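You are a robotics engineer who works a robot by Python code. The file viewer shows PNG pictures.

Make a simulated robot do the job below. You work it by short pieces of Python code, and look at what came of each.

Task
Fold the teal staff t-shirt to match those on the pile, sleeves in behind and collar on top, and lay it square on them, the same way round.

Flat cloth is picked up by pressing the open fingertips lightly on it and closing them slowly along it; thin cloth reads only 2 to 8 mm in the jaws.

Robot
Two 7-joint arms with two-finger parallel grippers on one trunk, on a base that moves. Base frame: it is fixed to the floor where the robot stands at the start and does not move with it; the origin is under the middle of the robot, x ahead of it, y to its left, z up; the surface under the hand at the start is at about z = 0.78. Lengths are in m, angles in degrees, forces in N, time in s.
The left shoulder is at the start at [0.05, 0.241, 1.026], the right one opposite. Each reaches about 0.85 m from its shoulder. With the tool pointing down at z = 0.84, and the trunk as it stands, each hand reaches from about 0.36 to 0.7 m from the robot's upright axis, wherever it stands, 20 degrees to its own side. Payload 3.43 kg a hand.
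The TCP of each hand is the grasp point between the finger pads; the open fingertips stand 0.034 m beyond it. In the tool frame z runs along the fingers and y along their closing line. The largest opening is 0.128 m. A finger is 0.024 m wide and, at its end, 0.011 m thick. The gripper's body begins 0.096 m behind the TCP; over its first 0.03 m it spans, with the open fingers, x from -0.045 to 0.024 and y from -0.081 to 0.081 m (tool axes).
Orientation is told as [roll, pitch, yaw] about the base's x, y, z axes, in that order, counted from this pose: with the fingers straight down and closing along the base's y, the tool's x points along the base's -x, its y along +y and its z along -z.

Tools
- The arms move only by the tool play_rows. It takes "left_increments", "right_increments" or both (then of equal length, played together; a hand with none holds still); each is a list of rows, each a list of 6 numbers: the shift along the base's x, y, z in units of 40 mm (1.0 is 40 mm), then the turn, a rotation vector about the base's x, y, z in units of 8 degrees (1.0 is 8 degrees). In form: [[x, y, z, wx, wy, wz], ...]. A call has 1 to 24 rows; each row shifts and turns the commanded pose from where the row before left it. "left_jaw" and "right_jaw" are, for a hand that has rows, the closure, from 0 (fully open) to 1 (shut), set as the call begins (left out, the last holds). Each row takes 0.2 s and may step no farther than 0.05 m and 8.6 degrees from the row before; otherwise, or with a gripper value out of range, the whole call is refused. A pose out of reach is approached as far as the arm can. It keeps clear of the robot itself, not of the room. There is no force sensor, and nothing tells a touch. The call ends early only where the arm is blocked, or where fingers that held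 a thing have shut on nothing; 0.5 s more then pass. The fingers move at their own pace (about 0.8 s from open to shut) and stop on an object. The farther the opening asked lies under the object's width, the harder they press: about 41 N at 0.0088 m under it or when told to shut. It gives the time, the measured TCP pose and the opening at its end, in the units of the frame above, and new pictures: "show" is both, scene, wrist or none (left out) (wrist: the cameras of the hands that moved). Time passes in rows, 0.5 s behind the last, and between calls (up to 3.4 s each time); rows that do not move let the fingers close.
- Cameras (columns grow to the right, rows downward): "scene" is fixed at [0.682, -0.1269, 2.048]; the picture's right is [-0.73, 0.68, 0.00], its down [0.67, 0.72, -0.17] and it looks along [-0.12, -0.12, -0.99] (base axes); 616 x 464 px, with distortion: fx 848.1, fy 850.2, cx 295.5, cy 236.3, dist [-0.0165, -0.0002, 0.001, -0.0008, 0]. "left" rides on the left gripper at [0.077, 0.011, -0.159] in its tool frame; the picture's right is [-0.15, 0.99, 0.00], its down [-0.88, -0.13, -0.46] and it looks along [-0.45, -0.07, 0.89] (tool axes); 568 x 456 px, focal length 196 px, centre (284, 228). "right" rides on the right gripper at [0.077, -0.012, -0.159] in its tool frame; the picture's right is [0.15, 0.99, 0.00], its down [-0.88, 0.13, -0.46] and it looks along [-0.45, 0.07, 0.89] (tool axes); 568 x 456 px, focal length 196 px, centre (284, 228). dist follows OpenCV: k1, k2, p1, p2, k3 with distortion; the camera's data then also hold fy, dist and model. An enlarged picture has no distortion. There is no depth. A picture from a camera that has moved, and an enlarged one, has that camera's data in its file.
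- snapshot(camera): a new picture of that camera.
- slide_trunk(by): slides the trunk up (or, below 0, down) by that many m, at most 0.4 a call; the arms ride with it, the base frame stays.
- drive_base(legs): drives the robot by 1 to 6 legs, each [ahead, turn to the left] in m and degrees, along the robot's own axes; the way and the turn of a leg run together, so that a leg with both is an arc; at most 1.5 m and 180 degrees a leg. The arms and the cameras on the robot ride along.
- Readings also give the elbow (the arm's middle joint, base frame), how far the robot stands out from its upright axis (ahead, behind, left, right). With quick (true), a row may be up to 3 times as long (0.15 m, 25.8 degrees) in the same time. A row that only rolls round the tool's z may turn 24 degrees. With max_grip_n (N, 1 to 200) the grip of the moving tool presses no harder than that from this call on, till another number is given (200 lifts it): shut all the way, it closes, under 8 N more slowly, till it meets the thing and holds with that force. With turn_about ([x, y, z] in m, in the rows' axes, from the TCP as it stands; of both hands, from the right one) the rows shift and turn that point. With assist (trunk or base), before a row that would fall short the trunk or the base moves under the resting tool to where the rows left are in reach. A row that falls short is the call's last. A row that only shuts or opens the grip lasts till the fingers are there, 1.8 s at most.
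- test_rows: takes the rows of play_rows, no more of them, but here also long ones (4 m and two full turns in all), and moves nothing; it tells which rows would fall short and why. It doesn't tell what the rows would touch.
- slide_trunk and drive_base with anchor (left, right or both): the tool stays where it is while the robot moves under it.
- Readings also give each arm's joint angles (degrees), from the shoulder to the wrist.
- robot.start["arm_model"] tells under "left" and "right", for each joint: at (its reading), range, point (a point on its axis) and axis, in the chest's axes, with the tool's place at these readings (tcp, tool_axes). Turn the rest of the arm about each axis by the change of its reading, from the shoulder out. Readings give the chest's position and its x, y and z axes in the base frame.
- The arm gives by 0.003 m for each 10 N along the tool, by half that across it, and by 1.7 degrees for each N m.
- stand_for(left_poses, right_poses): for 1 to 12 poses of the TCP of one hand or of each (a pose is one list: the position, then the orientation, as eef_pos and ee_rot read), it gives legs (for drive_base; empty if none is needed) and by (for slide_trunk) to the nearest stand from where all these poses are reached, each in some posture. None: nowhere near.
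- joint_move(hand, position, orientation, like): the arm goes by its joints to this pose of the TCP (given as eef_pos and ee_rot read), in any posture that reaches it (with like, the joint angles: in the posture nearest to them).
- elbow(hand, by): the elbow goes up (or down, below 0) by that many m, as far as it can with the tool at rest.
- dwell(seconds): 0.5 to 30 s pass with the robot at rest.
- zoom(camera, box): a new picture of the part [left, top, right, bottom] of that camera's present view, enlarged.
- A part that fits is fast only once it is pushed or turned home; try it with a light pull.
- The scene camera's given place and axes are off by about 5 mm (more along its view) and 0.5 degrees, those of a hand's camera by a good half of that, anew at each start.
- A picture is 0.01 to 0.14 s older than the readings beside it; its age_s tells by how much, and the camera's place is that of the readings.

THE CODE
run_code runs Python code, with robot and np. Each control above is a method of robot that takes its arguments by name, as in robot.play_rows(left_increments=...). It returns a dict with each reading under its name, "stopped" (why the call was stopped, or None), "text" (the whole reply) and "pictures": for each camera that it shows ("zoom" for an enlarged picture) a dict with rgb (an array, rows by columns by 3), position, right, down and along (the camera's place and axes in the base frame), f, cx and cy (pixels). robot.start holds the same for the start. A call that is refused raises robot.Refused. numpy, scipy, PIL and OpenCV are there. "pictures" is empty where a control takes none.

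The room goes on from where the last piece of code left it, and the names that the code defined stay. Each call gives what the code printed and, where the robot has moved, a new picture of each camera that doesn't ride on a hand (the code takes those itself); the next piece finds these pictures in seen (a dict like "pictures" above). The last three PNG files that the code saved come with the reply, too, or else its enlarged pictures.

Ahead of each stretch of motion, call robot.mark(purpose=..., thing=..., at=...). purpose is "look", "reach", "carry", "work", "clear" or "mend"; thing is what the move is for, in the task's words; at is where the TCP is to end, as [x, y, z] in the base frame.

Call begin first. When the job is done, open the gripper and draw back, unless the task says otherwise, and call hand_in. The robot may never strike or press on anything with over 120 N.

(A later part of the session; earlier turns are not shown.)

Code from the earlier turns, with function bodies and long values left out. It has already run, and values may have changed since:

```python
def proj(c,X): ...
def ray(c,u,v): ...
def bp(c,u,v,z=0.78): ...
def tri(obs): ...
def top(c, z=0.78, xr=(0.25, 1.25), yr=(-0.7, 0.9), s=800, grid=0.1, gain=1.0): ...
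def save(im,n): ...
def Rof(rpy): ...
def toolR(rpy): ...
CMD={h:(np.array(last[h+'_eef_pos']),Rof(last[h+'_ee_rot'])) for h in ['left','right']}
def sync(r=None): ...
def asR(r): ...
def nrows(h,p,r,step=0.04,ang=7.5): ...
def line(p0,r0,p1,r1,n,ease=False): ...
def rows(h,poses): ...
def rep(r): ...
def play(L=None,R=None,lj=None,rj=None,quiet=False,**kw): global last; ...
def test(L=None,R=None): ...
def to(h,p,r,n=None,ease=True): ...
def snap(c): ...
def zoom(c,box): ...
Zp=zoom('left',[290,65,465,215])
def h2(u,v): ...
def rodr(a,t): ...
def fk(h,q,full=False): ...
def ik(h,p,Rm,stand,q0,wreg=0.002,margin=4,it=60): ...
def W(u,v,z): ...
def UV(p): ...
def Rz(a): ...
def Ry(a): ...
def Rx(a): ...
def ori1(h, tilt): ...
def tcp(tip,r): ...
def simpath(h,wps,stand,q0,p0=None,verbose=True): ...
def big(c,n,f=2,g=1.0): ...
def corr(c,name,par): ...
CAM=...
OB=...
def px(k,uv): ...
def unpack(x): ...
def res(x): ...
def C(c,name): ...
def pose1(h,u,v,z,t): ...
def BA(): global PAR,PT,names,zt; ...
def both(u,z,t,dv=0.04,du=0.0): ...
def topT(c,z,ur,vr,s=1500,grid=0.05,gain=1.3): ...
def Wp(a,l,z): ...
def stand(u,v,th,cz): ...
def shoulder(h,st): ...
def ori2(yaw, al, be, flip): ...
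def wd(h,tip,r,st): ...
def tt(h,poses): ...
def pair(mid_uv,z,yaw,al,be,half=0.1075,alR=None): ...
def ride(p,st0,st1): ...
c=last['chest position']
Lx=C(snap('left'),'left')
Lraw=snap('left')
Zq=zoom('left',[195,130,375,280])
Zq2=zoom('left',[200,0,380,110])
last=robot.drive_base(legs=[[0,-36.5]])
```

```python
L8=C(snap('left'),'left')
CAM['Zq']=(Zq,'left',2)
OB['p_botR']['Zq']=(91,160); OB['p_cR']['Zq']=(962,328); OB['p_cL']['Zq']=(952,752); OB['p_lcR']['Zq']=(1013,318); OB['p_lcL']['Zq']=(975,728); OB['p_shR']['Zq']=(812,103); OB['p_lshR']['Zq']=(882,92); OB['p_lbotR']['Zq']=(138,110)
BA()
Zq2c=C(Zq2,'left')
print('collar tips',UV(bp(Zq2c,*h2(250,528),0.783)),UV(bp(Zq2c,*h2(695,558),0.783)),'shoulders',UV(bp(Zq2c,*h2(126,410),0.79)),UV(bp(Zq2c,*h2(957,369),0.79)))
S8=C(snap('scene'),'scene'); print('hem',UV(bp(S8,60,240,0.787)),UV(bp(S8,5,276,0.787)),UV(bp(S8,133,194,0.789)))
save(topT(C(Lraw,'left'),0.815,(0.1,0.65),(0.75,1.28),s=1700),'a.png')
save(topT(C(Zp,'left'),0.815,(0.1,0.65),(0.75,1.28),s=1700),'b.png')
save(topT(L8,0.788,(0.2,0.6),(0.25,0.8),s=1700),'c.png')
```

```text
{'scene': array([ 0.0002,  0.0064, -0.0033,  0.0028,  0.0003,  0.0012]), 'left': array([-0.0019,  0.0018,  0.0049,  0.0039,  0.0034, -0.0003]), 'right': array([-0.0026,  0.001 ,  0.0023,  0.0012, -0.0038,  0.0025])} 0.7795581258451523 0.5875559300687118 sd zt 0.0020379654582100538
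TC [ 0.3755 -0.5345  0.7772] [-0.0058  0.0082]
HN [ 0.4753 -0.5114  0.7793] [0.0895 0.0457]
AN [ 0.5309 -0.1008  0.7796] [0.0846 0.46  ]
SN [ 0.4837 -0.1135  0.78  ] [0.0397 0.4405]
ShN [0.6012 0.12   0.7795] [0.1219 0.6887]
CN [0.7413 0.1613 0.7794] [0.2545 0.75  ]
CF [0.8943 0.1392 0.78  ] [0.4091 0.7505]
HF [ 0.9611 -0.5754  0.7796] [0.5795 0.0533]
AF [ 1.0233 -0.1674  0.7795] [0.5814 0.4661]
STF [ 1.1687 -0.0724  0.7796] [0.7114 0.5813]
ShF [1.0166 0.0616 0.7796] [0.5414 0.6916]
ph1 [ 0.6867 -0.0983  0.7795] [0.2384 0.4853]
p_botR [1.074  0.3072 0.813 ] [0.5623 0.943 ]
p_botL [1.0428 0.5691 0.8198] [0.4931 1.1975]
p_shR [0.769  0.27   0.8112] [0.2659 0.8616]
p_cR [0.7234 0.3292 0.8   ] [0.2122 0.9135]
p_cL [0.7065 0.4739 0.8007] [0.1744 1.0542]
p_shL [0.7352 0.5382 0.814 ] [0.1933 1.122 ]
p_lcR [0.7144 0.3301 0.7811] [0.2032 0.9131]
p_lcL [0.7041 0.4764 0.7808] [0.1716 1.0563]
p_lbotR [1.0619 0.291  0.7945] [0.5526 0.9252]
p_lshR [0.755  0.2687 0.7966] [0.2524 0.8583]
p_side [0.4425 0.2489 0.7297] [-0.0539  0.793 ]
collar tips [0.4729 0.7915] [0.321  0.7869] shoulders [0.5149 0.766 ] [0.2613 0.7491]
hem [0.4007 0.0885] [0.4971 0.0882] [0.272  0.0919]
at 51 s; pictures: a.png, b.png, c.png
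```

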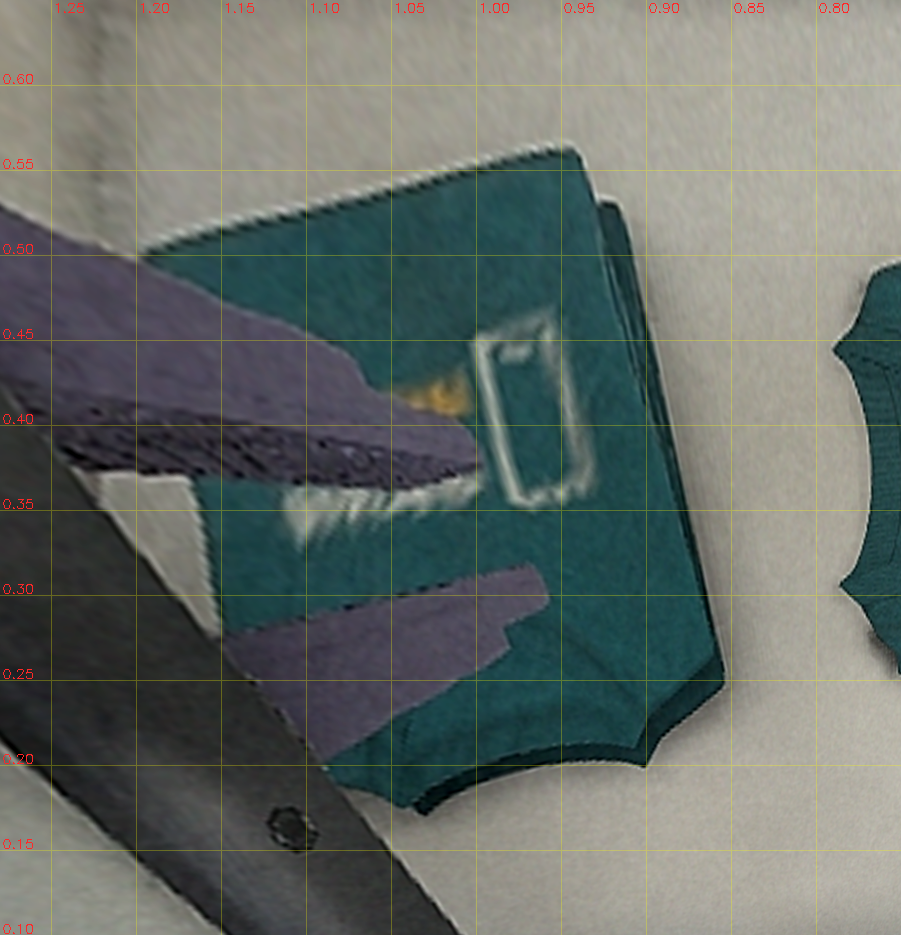

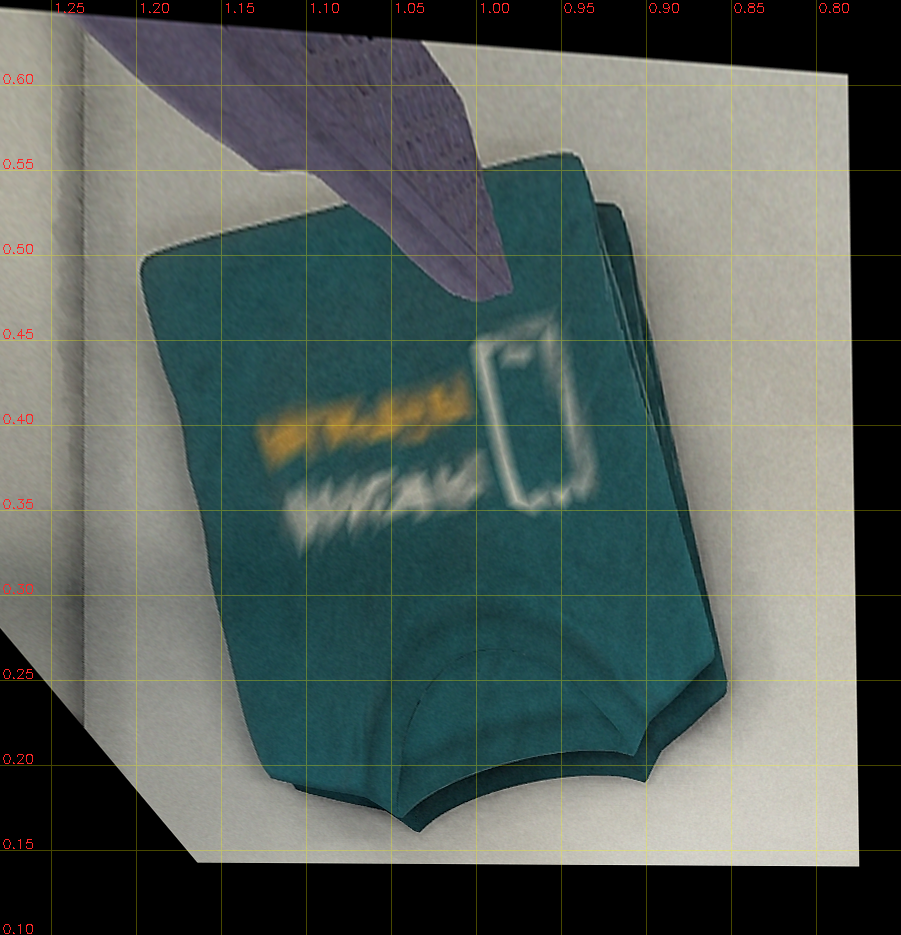

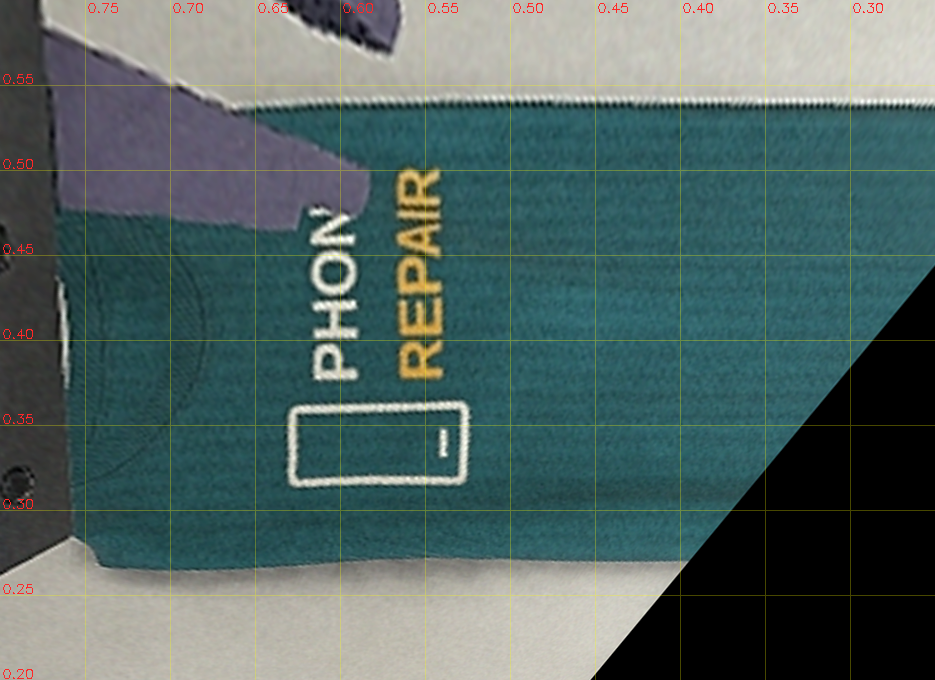

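```python
PA=14.3; ea=np.array([np.cos(np.radians(PA)),np.sin(np.radians(PA))]); el=np.array([-ea[1],ea[0]]); PF=np.array([0.529,1.067])
UM,VM,HALF=0.4125,0.423,0.1105
def pr(mid,z,yaw,be,al=30,zR=None):
    a=pair(mid,z,yaw,al,be,HALF)
    if zR is not None: a[1]=pair(mid,zR,yaw,al,be,HALF)[1]
    return a
pl,prr=pr((UM,VM),0.88,0,0)
L=to('left',*pl,n=15); t=test(L)
print(prr[0],prr[1].as_euler('xyz',degrees=True))
if 'every row' in t['text']:
    robot.mark(purpose='reach',thing='teal staff t-shirt, far edge at mid-length',at=list(map(float,pl[0])))
    play(L,lj=0.49)
    robot.mark(purpose='reach',thing='teal staff t-shirt, near edge at mid-length',at=list(map(float,prr[0])))
    try:
        last=robot.joint_move(hand='right',position=list(map(float,prr[0])),orientation=list(map(float,prr[1].as_euler('xyz',degrees=True))),like=[108,24,-106,112,-108,74,90]); rep(last)
        CMD['right']=(np.array(last['right_eef_pos']),Rof(last['right_ee_rot']))
    except robot.Refused as e: print('refused',e)
```

```text
every row is in reach
[ 0.7237 -0.1667  0.9094] [ -0.   30.  171.6]
Traceback (most recent call last):
  File "code39", line 13, in <module>
    play(L,lj=0.49)
    ~~~~^^^^^^^^^^^
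  File "code4", line 37, in play
    r=robot.play_rows(**a,**kw); last=r
Refused: row 6 steps farther than a row can; nothing moved
at 51 s; pictures: scene
```

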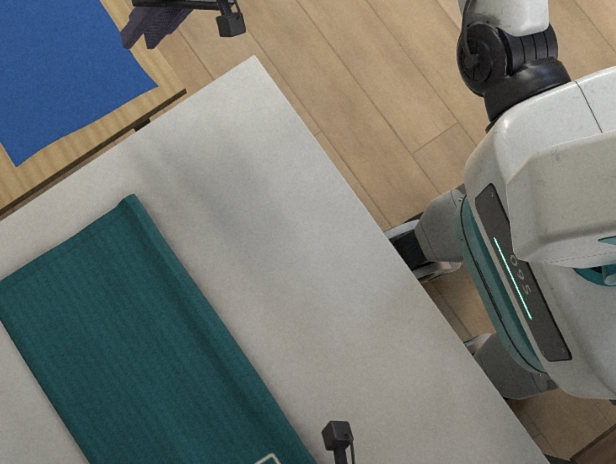

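```python
L=to('left',*pl,n=18); t=test(L)
if 'every row' in t['text']:
    robot.mark(purpose='reach',thing='teal staff t-shirt, far edge at mid-length',at=list(map(float,pl[0])))
    play(L,lj=0.49)
    robot.mark(purpose='reach',thing='teal staff t-shirt, near edge at mid-length',at=list(map(float,prr[0])))
    try:
        last=robot.joint_move(hand='right',position=list(map(float,prr[0])),orientation=list(map(float,prr[1].as_euler('xyz',degrees=True))),like=[108,24,-106,112,-108,74,90]); rep(last)
        CMD['right']=(np.array(last['right_eef_pos']),Rof(last['right_ee_rot']))
    except robot.Refused as e: print('refused',e)
```

```text
every row is in reach
t 54.8 stopped None base [0.2759, 0.0147, -20.6] chest [0.2771, 0.0151, 1.115]
  left [0.9427, -0.1995, 0.9091] [-0.3, 29.9, 171.5] gap 0.0657 elb [0.685, 0.082, 1.128] q [93.0, -2.8, -98.0, 42.8, -108.4, 71.6, 62.5]
  right [0.509, -0.582, 1.0097] [32.9, -0.2, -118.8] gap 0.0226 elb [0.104, -0.472, 1.252] q [24.1, 118.7, -24.2, 118.9, -81.9, 50.4, -59.9]
t 59.1 stopped None base [0.2759, 0.0147, -20.6] chest [0.2771, 0.015, 1.1156]
  left [0.9428, -0.1992, 0.9091] [-0.3, 30.0, 171.4] gap 0.0657 elb [0.685, 0.082, 1.129] q [93.0, -2.7, -98.1, 43.0, -108.5, 71.5, 62.5]
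  right [0.7239, -0.1666, 0.909] [-0.1, 29.7, 171.6] gap 0.0226 elb [0.479, -0.411, 1.189] q [105.3, 19.8, -106.2, 111.3, -111.0, 69.9, 85.5]
at 59 s; pictures: scene
```

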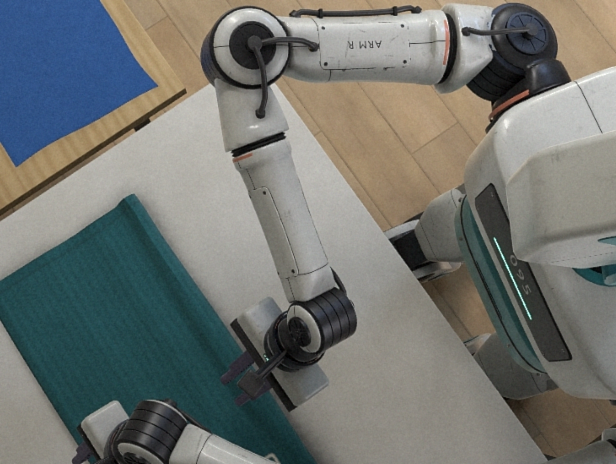

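```python
zs=[0.868,0.852,0.835,0.819,0.806,0.797,0.791,0.788,0.7865]
LR=[pr((UM,VM),z,0,0,zR=z+0.0015) for z in zs]; L=[a for a,b in LR];R=[b for a,b in LR]
t=test(L,R)
if 'every row' in t['text']:
    robot.mark(purpose='reach',thing='teal staff t-shirt, both edges at mid-length',at=list(map(float,L[-1][0])))
    play(L,R,rj=0.49); print(L[-1][0],R[-1][0])
    big(snap('left'),'a.png',g=1.3); big(snap('right'),'b.png',g=1.3)
```

```text
every row is in reach
t 61.4 stopped None base [0.2759, 0.0147, -20.6] chest [0.2763, 0.0152, 1.1157]
  left [0.9422, -0.1996, 0.8186] [0.2, 30.2, 171.7] gap 0.0648 elb [0.679, 0.075, 1.08] q [84.1, -4.5, -101.6, 39.0, -112.7, 63.1, 65.1]
  right [0.7233, -0.1663, 0.82] [0.2, 30.4, 171.7] gap 0.0651 elb [0.495, -0.403, 1.138] q [95.7, 17.1, -113.5, 109.1, -125.0, 65.4, 92.4]
[ 0.9424 -0.199   0.8159] [ 0.7237 -0.1667  0.8174]
at 62 s; pictures: scene, a.png, b.png
```

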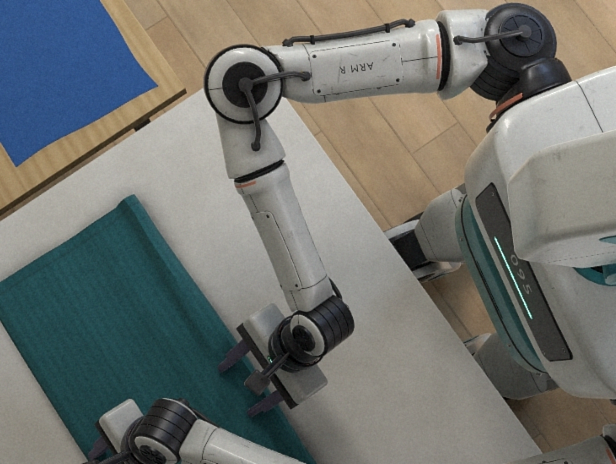

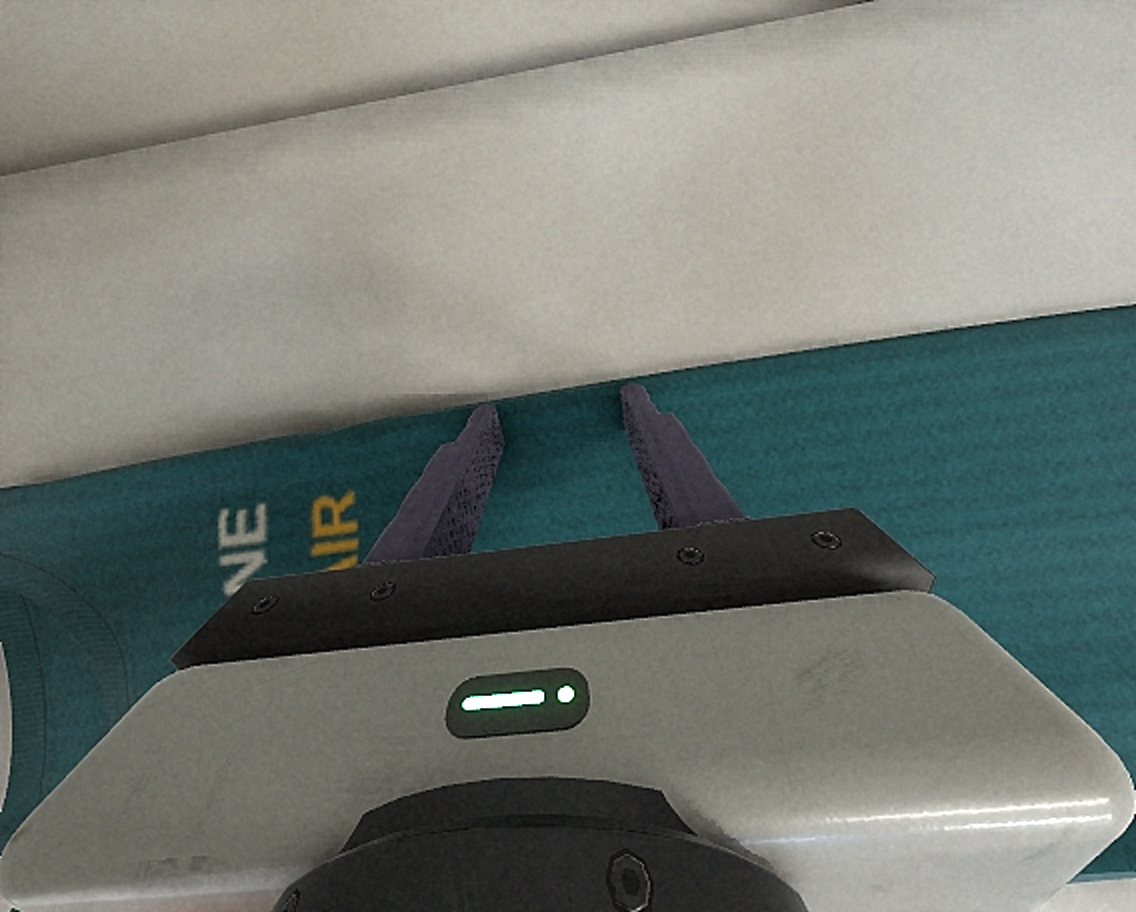

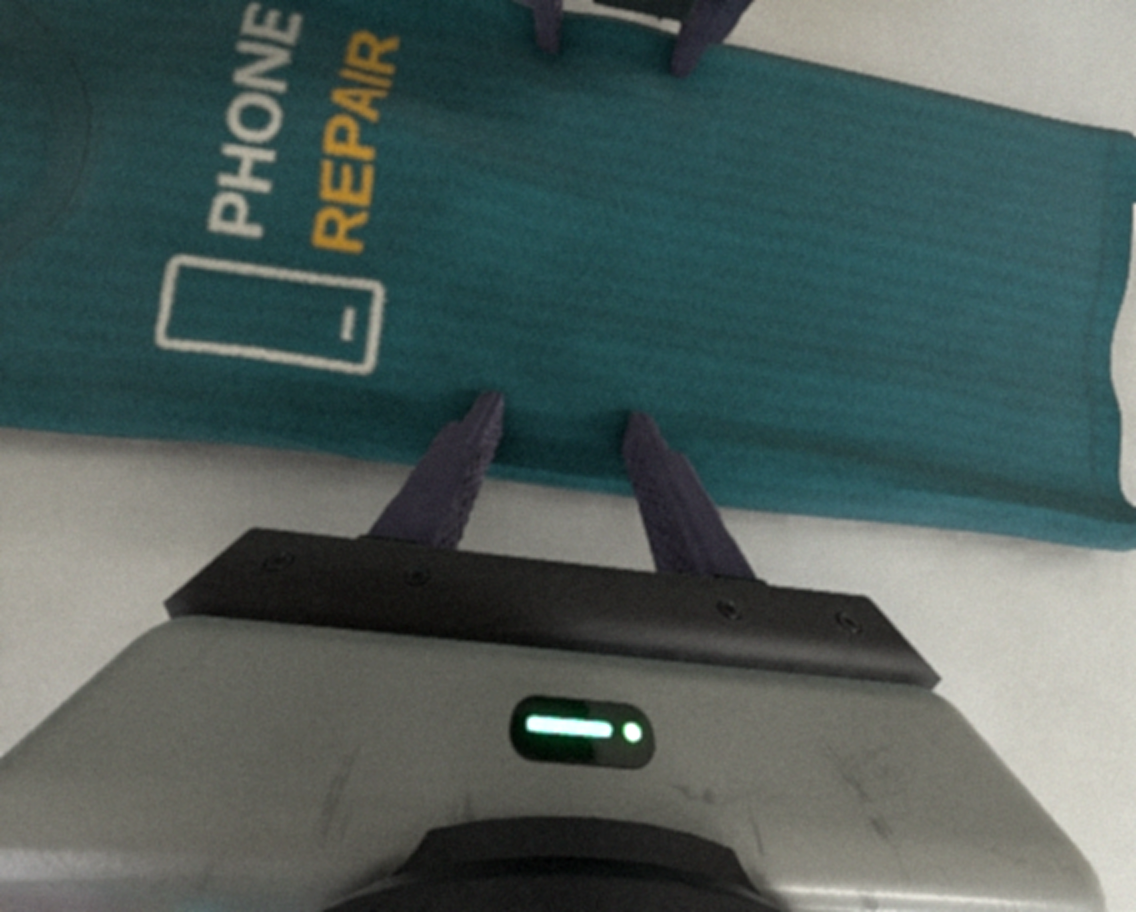

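```python
robot.mark(purpose='work',thing='teal staff t-shirt, pinch half-fold line',at=list(map(float,CMD['left'][0])))
a,b=pr((UM,VM),0.786,0,0,zR=0.7875)
for j in [0.64,0.79,1.0]:
    r=play([a],[b],lj=j,rj=j,quiet=True)
    print(j,r['time_s'],r['left_finger_gap'],r['right_finger_gap'],r['left_eef_pos'],r['right_eef_pos'])
big(zoom('left',[190,110,390,290]),'a.png',g=1.3); big(snap('right'),'b.png',g=1.4); big(zoom('right',[190,110,390,290]),'c.png',g=1.4)
```

```text
0.64 63.1 0.0459 0.0456 [0.9424, -0.1997, 0.8186] [0.7235, -0.1655, 0.82]
0.79 64.8 0.0248 0.0264 [0.9424, -0.1995, 0.8187] [0.7239, -0.1661, 0.82]
1.0 67.1 0.0077 0.0081 [0.9421, -0.1999, 0.8186] [0.7237, -0.1663, 0.8201]
at 67 s; pictures: scene, a.png, b.png, c.png
```

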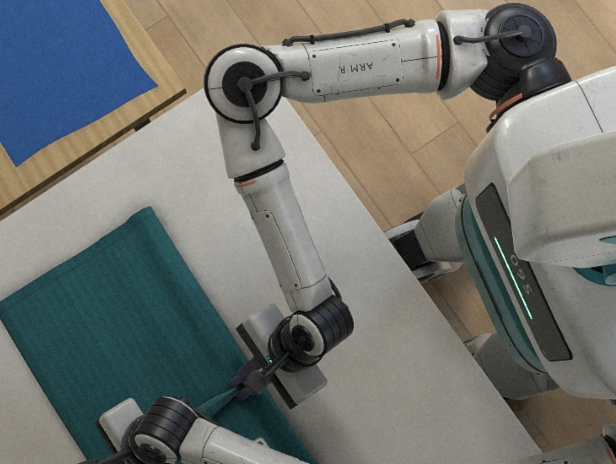

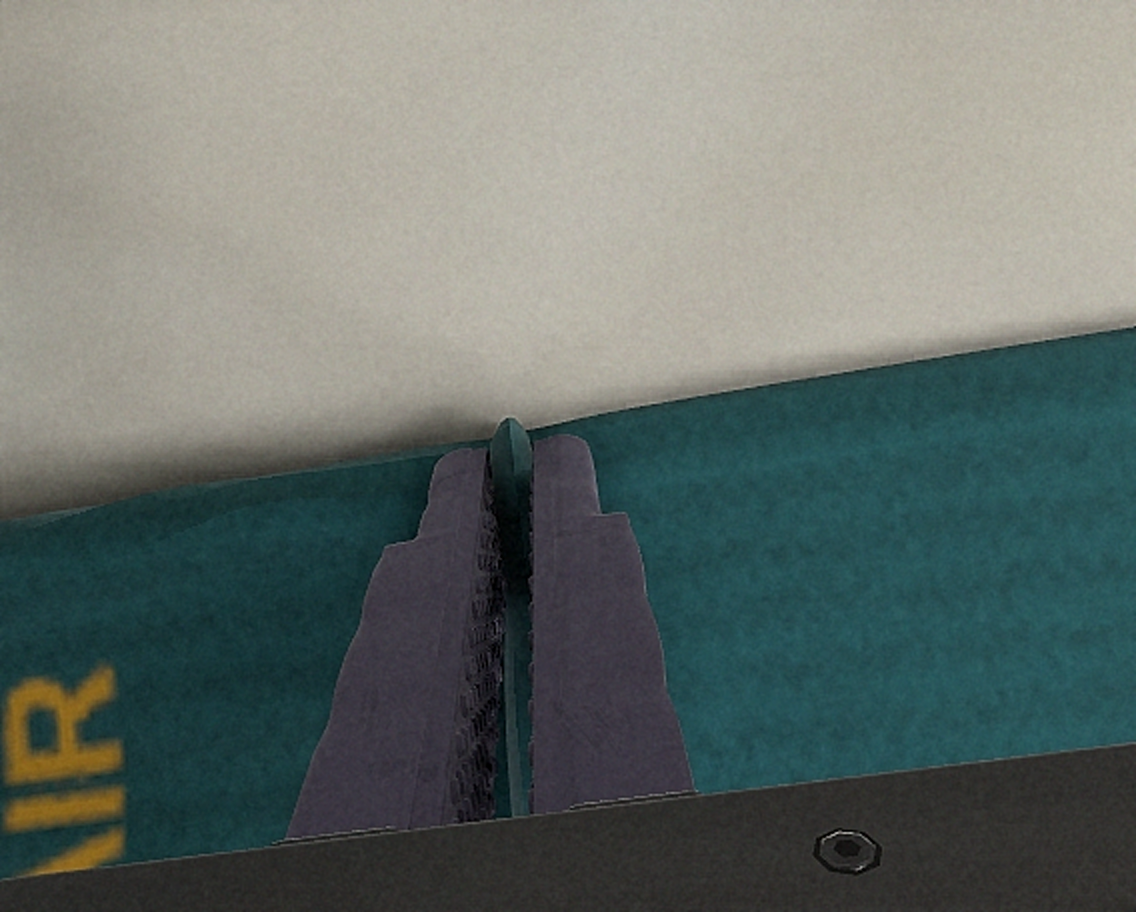

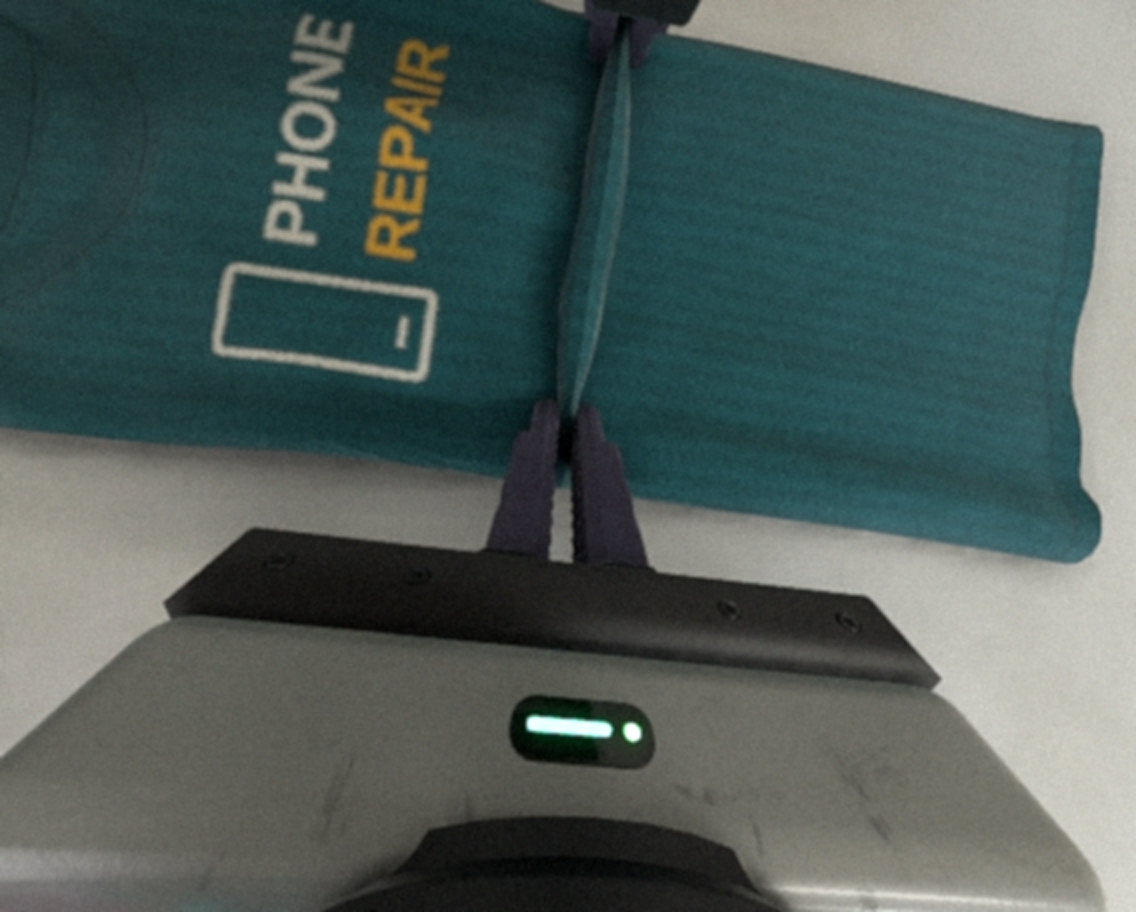

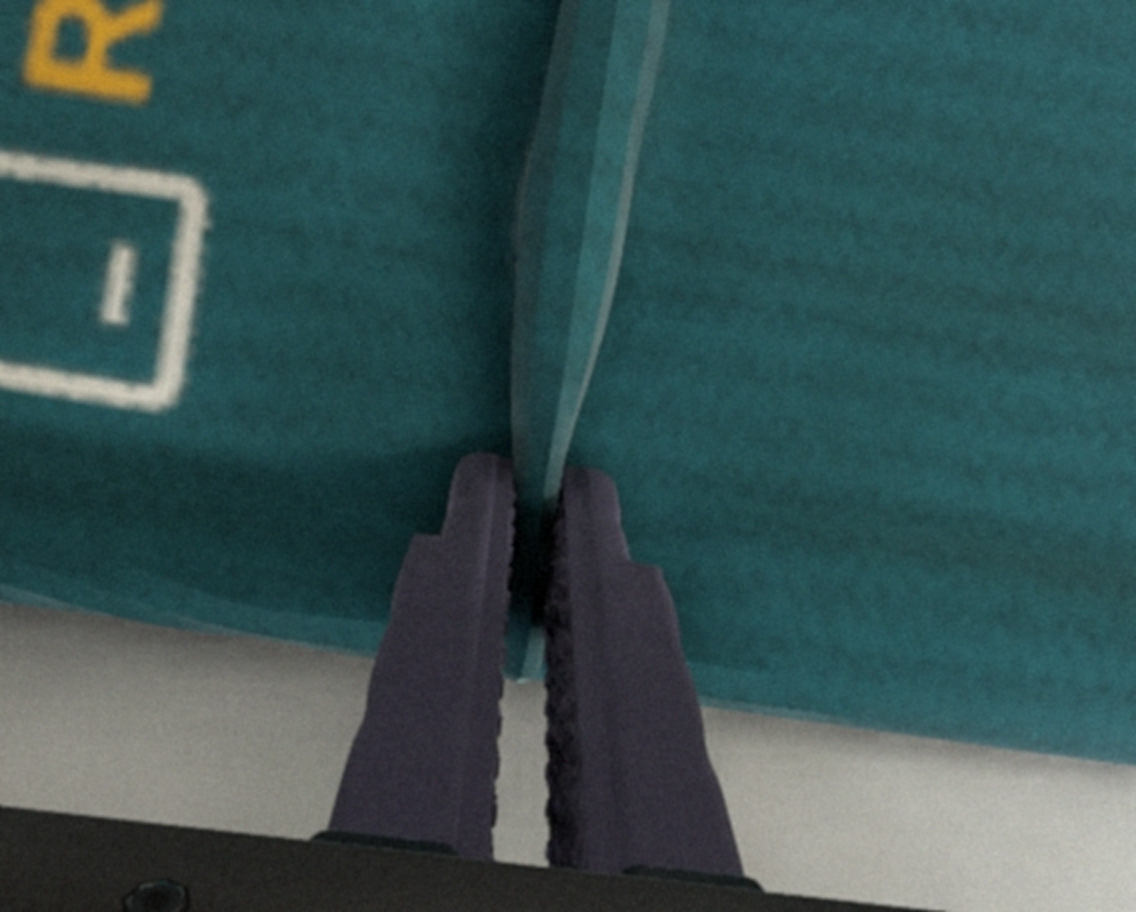

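```python
stP=(0.2771,0.015,-20.57,1.116); stQ=(0.2771,0.015,16.0,1.116); stQ2=(0.2771,0.015,16.0,1.04)
n=18; LR=[]
for i in range(1,n+1):
    s=i/n; e=0.4*s+0.6*(0.5-0.5*np.cos(np.pi*s))
    LR.append(pr((UM-0.035*e**3,VM+0.15*e),0.788+(1.20-0.788)*e,0,18*e**2))
L=[a for a,b in LR];R=[b for a,b in LR]
t=test(L,R)
# look ahead with the model
S_=pr(PF+ea*-0.43,1.225,PA+90,50)
pre=[ride(p,stQ,stP) for p in S_]
for i,h in enumerate(['left','right']):
    q,w=simpath(h,[LR[8][i],LR[-1][i],pre[i]],stP,last[h+'_joint angles'],CMD[h])
    Bp=[pr(PF+ea*a,z,PA+90,be)[i] for a,z,be in [(-0.43,1.15,50),(-0.23,1.0,50),(-0.035,0.838,55)]]
    q,w=simpath(h,Bp,stQ2,q)
```

```text
right hand would fall short: row 15, 16, 17, 18 (row 15: the arm would meet the robot's body; short by 0.01 m and 1.0 degrees; no clear posture reaches the last pose from here; it does with the tool turned by [13.0, 0.0, 7.0] degrees about the base axes; with assist the robot looks for a place from which the rows are in reach)
   left [0.5 0.5] 1.02 q [ 105.   16.  -94.   63. -101.   77.   63.] err 0.0 0.0 elb [0.71 0.18 1.19]
   left [0.47 0.58] 1.23 q [123.  27. -87.  61. -84.  87.  53.] err 0.0 0.0 elb [0.68 0.26 1.27]
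   left [0.32 0.8 ] 1.24 q [ 139.   64.  -88.  121. -105.  108.  138.] err 0.0 0.0 elb [0.6  0.44 1.23]
   left [0.07 1.05] 1.17 q [ 139.   64.  -88.  120. -105.  108.  138.] err 0.0 0.0 elb [0.28 0.55 1.16]
   left [0.26 1.1 ] 1.02 q [ 109.   48.  -95.   99. -131.   85.  145.] err 0.0 0.0 elb [0.4  0.53 1.11]
   left [0.45 1.14] 0.85 q [  86.   13.  -98.   34. -142.   48.  144.] err 0.0 0.0 elb [0.54 0.39 1.01]
   right [0.28 0.5 ] 1.02 q [116.   5. -95.  98. -95.  83.  81.] err 0.0 0.0 elb [ 0.5  -0.33  1.25]
   right [0.25 0.58] 1.23 q [143. -19. -90.  56. -74. 103.  56.] err 0.005 1.0 elb [ 0.44 -0.18  1.34]
   right [0.24 0.59] 1.24 q [138.   4. -82.  98. -95.  76.  10.] err 0.0 0.0 elb [ 0.43 -0.3   1.35]
   right [0.12 0.83] 1.17 q [136.   4. -81.  98. -97.  78.  10.] err 0.0 0.0 elb [ 0.6  -0.15  1.27]
   right [0.32 0.88] 1.02 q [ 112.    9.  -97.   88. -118.   57.   -0.] err 0.0 0.0 elb [ 0.68 -0.15  1.15]
   right [0.5  0.93] 0.85 q [  85.   -8.  -98.   29. -112.   25.  -40.] err 0.0 0.0 elb [ 0.67 -0.06  1.01]
at 67 s; pictures: scene
```

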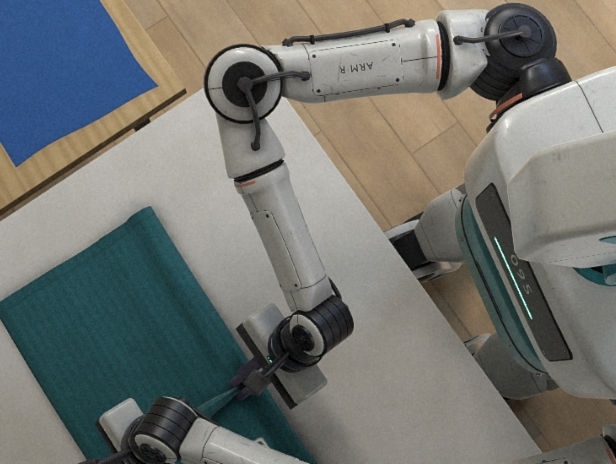

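```python
n=18; LR=[]
for i in range(1,n+1):
    s=i/n; e=0.4*s+0.6*(0.5-0.5*np.cos(np.pi*s))
    LR.append(pr((UM-0.02*e**3,VM+0.10*e),0.788+(1.195-0.788)*e,8*max(0,(e-0.8)/0.2)**2,0))
L=[a for a,b in LR];R=[b for a,b in LR]
t=test(L,R)
if 'every row' in t['text']:
    robot.mark(purpose='work',thing='teal staff t-shirt, fold in half by lifting its middle',at=list(map(float,L[-1][0])))
    play(L,R)
    big(snap('left'),'a.png',g=1.3); big(snap('right'),'b.png',g=1.4)
```

```text
every row is in reach
t 71.2 stopped None base [0.2759, 0.0147, -20.6] chest [0.2772, 0.015, 1.1167]
  left [0.9382, -0.0842, 1.2239] [-0.1, 30.0, 179.4] gap 0.0077 elb [0.649, 0.116, 1.281] q [122.0, 0.7, -88.6, 29.4, -98.3, 98.5, 45.2]
  right [0.7167, -0.0828, 1.2245] [-0.1, 30.2, 179.6] gap 0.0081 elb [0.459, -0.323, 1.315] q [128.9, 5.8, -78.1, 78.6, -79.6, 94.8, 57.8]
at 72 s; pictures: scene, a.png, b.png
```

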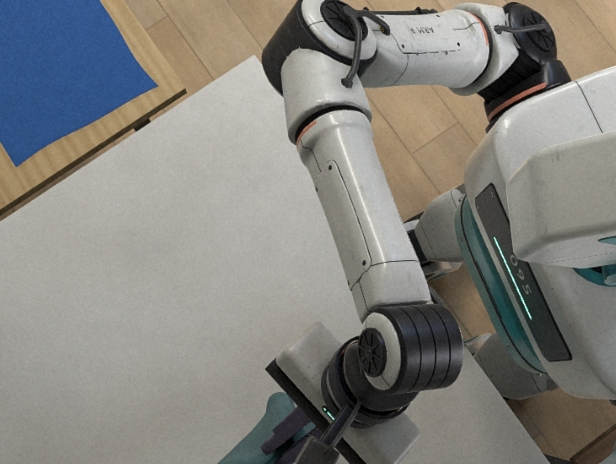

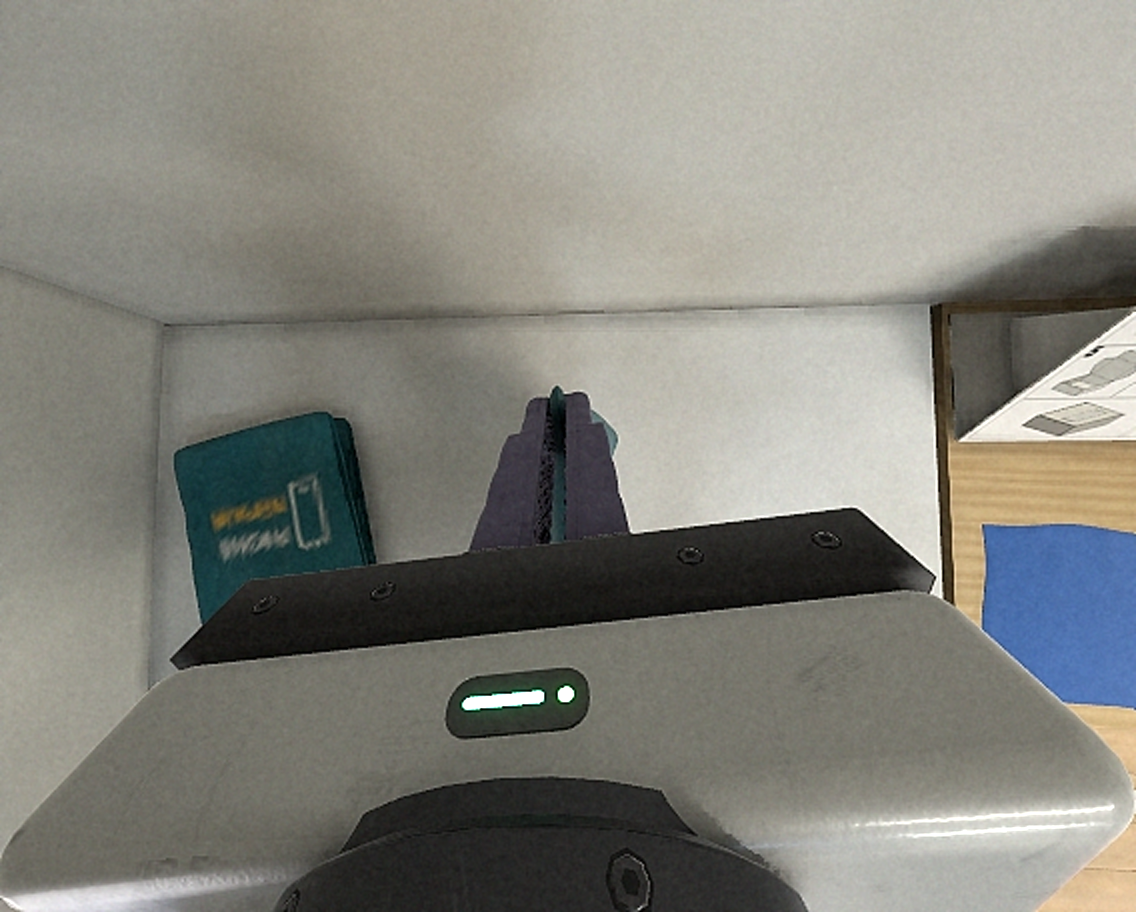

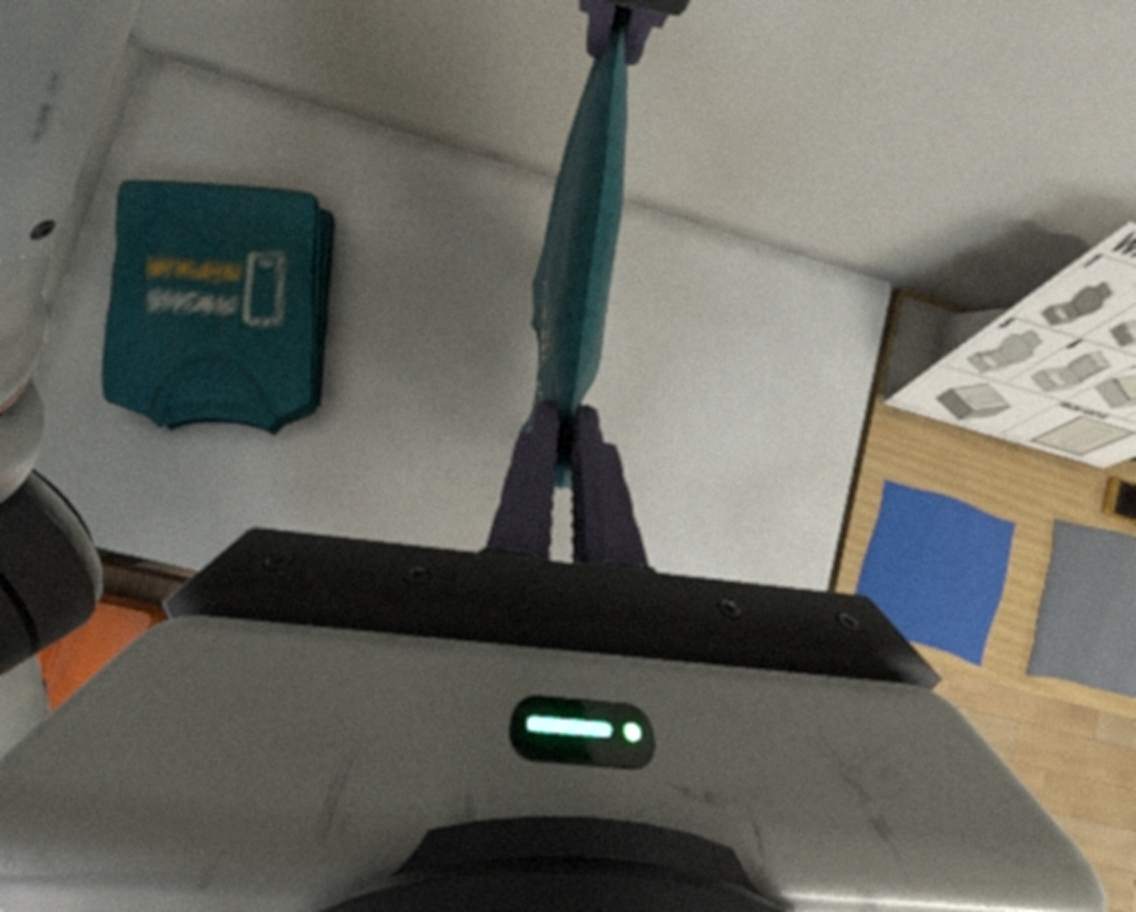

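```python
# end pose of the swing, before the base turns
midS=PF+ea*-0.43
pm=ride((W(midS[0],midS[1],1.2),Rz(0)),stQ,stP)[0]; m1=UV(pm); y1=PA+90-(stQ[2]-stP[2]); print(m1,y1)
m0=np.array([UM-0.02,VM+0.10]); n=18; LR=[]
for i in range(1,n+1):
    s=i/n; e=0.4*s+0.6*(0.5-0.5*np.cos(np.pi*s))
    LR.append(pr(m0+(m1-m0)*e,1.195+0.035*e,8+(y1-8)*e,48*e**1.4))
L=[a for a,b in LR];R=[b for a,b in LR]
print(np.linalg.norm(np.array(rows('left',L))[:,3:],axis=1).max()*8)
t=test(L,R)
if 'every row' in t['text']:
    robot.mark(purpose='carry',thing='folded teal staff t-shirt to the pile',at=list(map(float,L[-1][0])))
    play(L,R)
    big(snap('left'),'a.png',g=1.3); big(snap('right'),'b.png',g=1.4)
```

```text
[0.3063 0.7013] 67.72999999999999
5.912975587164216
every row is in reach
t 80.7 stopped None base [0.2759, 0.0147, -20.6] chest [0.2771, 0.015, 1.1164]
  left [0.8145, 0.1966, 1.2499] [52.2, 19.7, -97.2] gap 0.0071 elb [0.602, 0.433, 1.239] q [138.3, 62.1, -86.9, 118.0, -104.2, 109.5, 136.2]
  right [0.7009, 0.008, 1.2499] [52.1, 19.7, -97.2] gap 0.0077 elb [0.48, -0.303, 1.298] q [124.4, 0.7, -67.7, 96.3, -105.3, 90.3, 6.3]
at 82 s; pictures: scene, a.png, b.png
```

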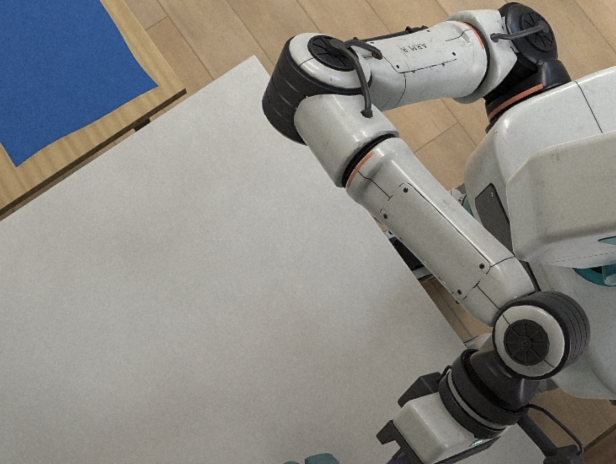

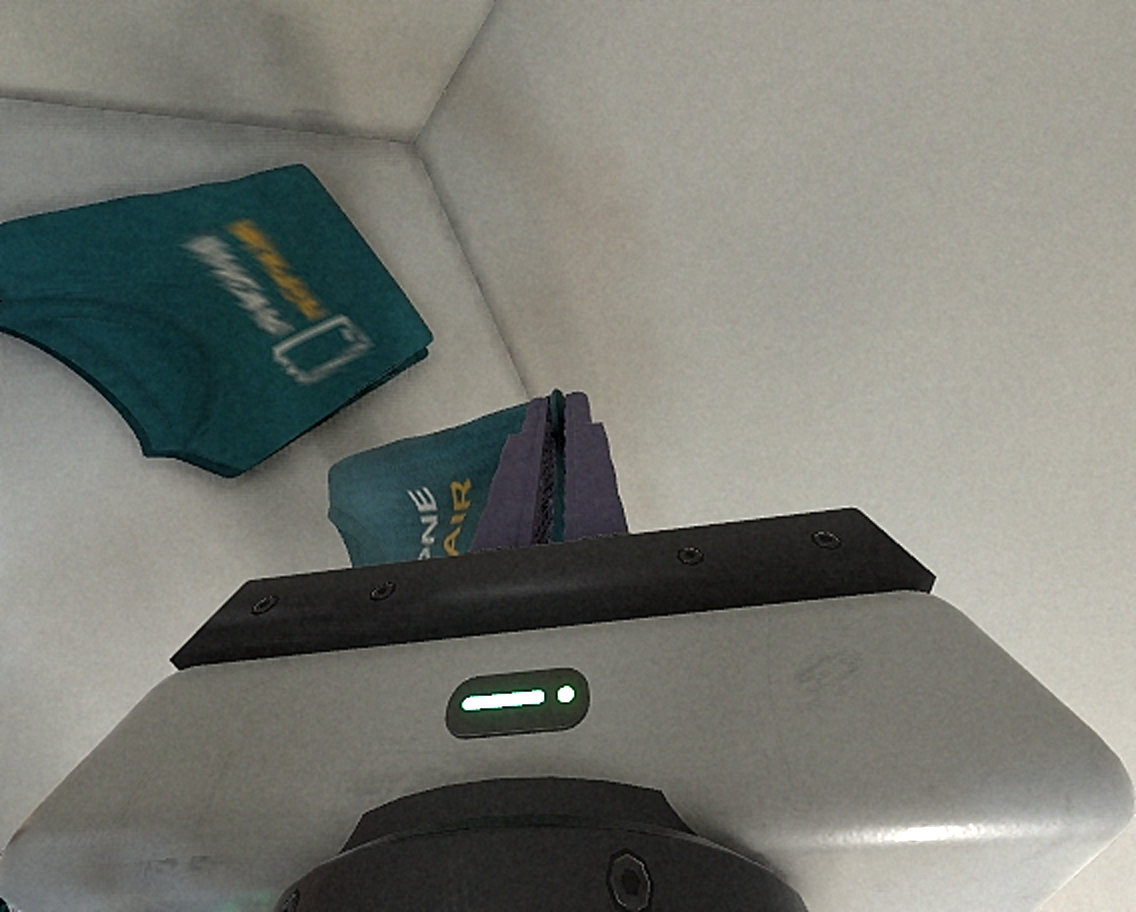

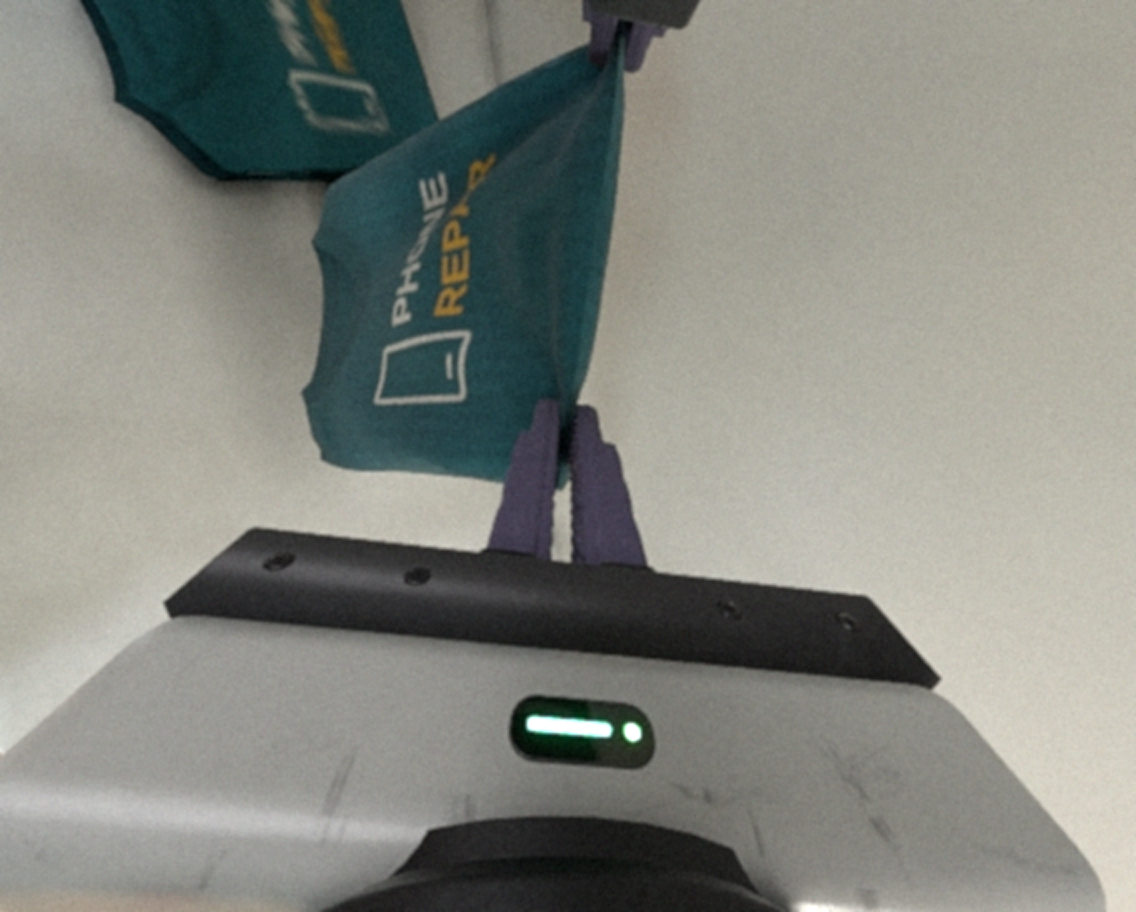

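```python
robot.mark(purpose='carry',thing='folded teal staff t-shirt to the pile',at=list(map(float,ride(CMD['left'],stP,stQ)[0])))
last=robot.drive_base(legs=[[0,36.5]]); rep(last); sync(); print(UV(last['chest position']),last['chest axes'])
big(snap('left'),'a.png',g=1.3); big(snap('right'),'b.png',g=1.4)
```

```text
t 85.0 stopped None base [0.2788, 0.0164, 15.6] chest [0.2773, 0.0148, 1.1167]
  left [0.6028, 0.479, 1.2495] [52.1, 19.7, -61.0] gap 0.0071 elb [0.292, 0.544, 1.239] q [138.2, 62.1, -86.8, 118.1, -104.2, 109.6, 136.2]
  right [0.6233, 0.2592, 1.2501] [52.2, 19.8, -60.9] gap 0.0074 elb [0.648, -0.076, 1.236] q [110.7, -6.9, -53.8, 96.5, -120.3, 105.3, 0.2]
[-0.1832  0.5373] [[0.9627, 0.2707, -0.0002], [-0.2707, 0.9627, 0.0003], [0.0003, -0.0002, 1.0]]
at 86 s; pictures: scene, a.png, b.png
```

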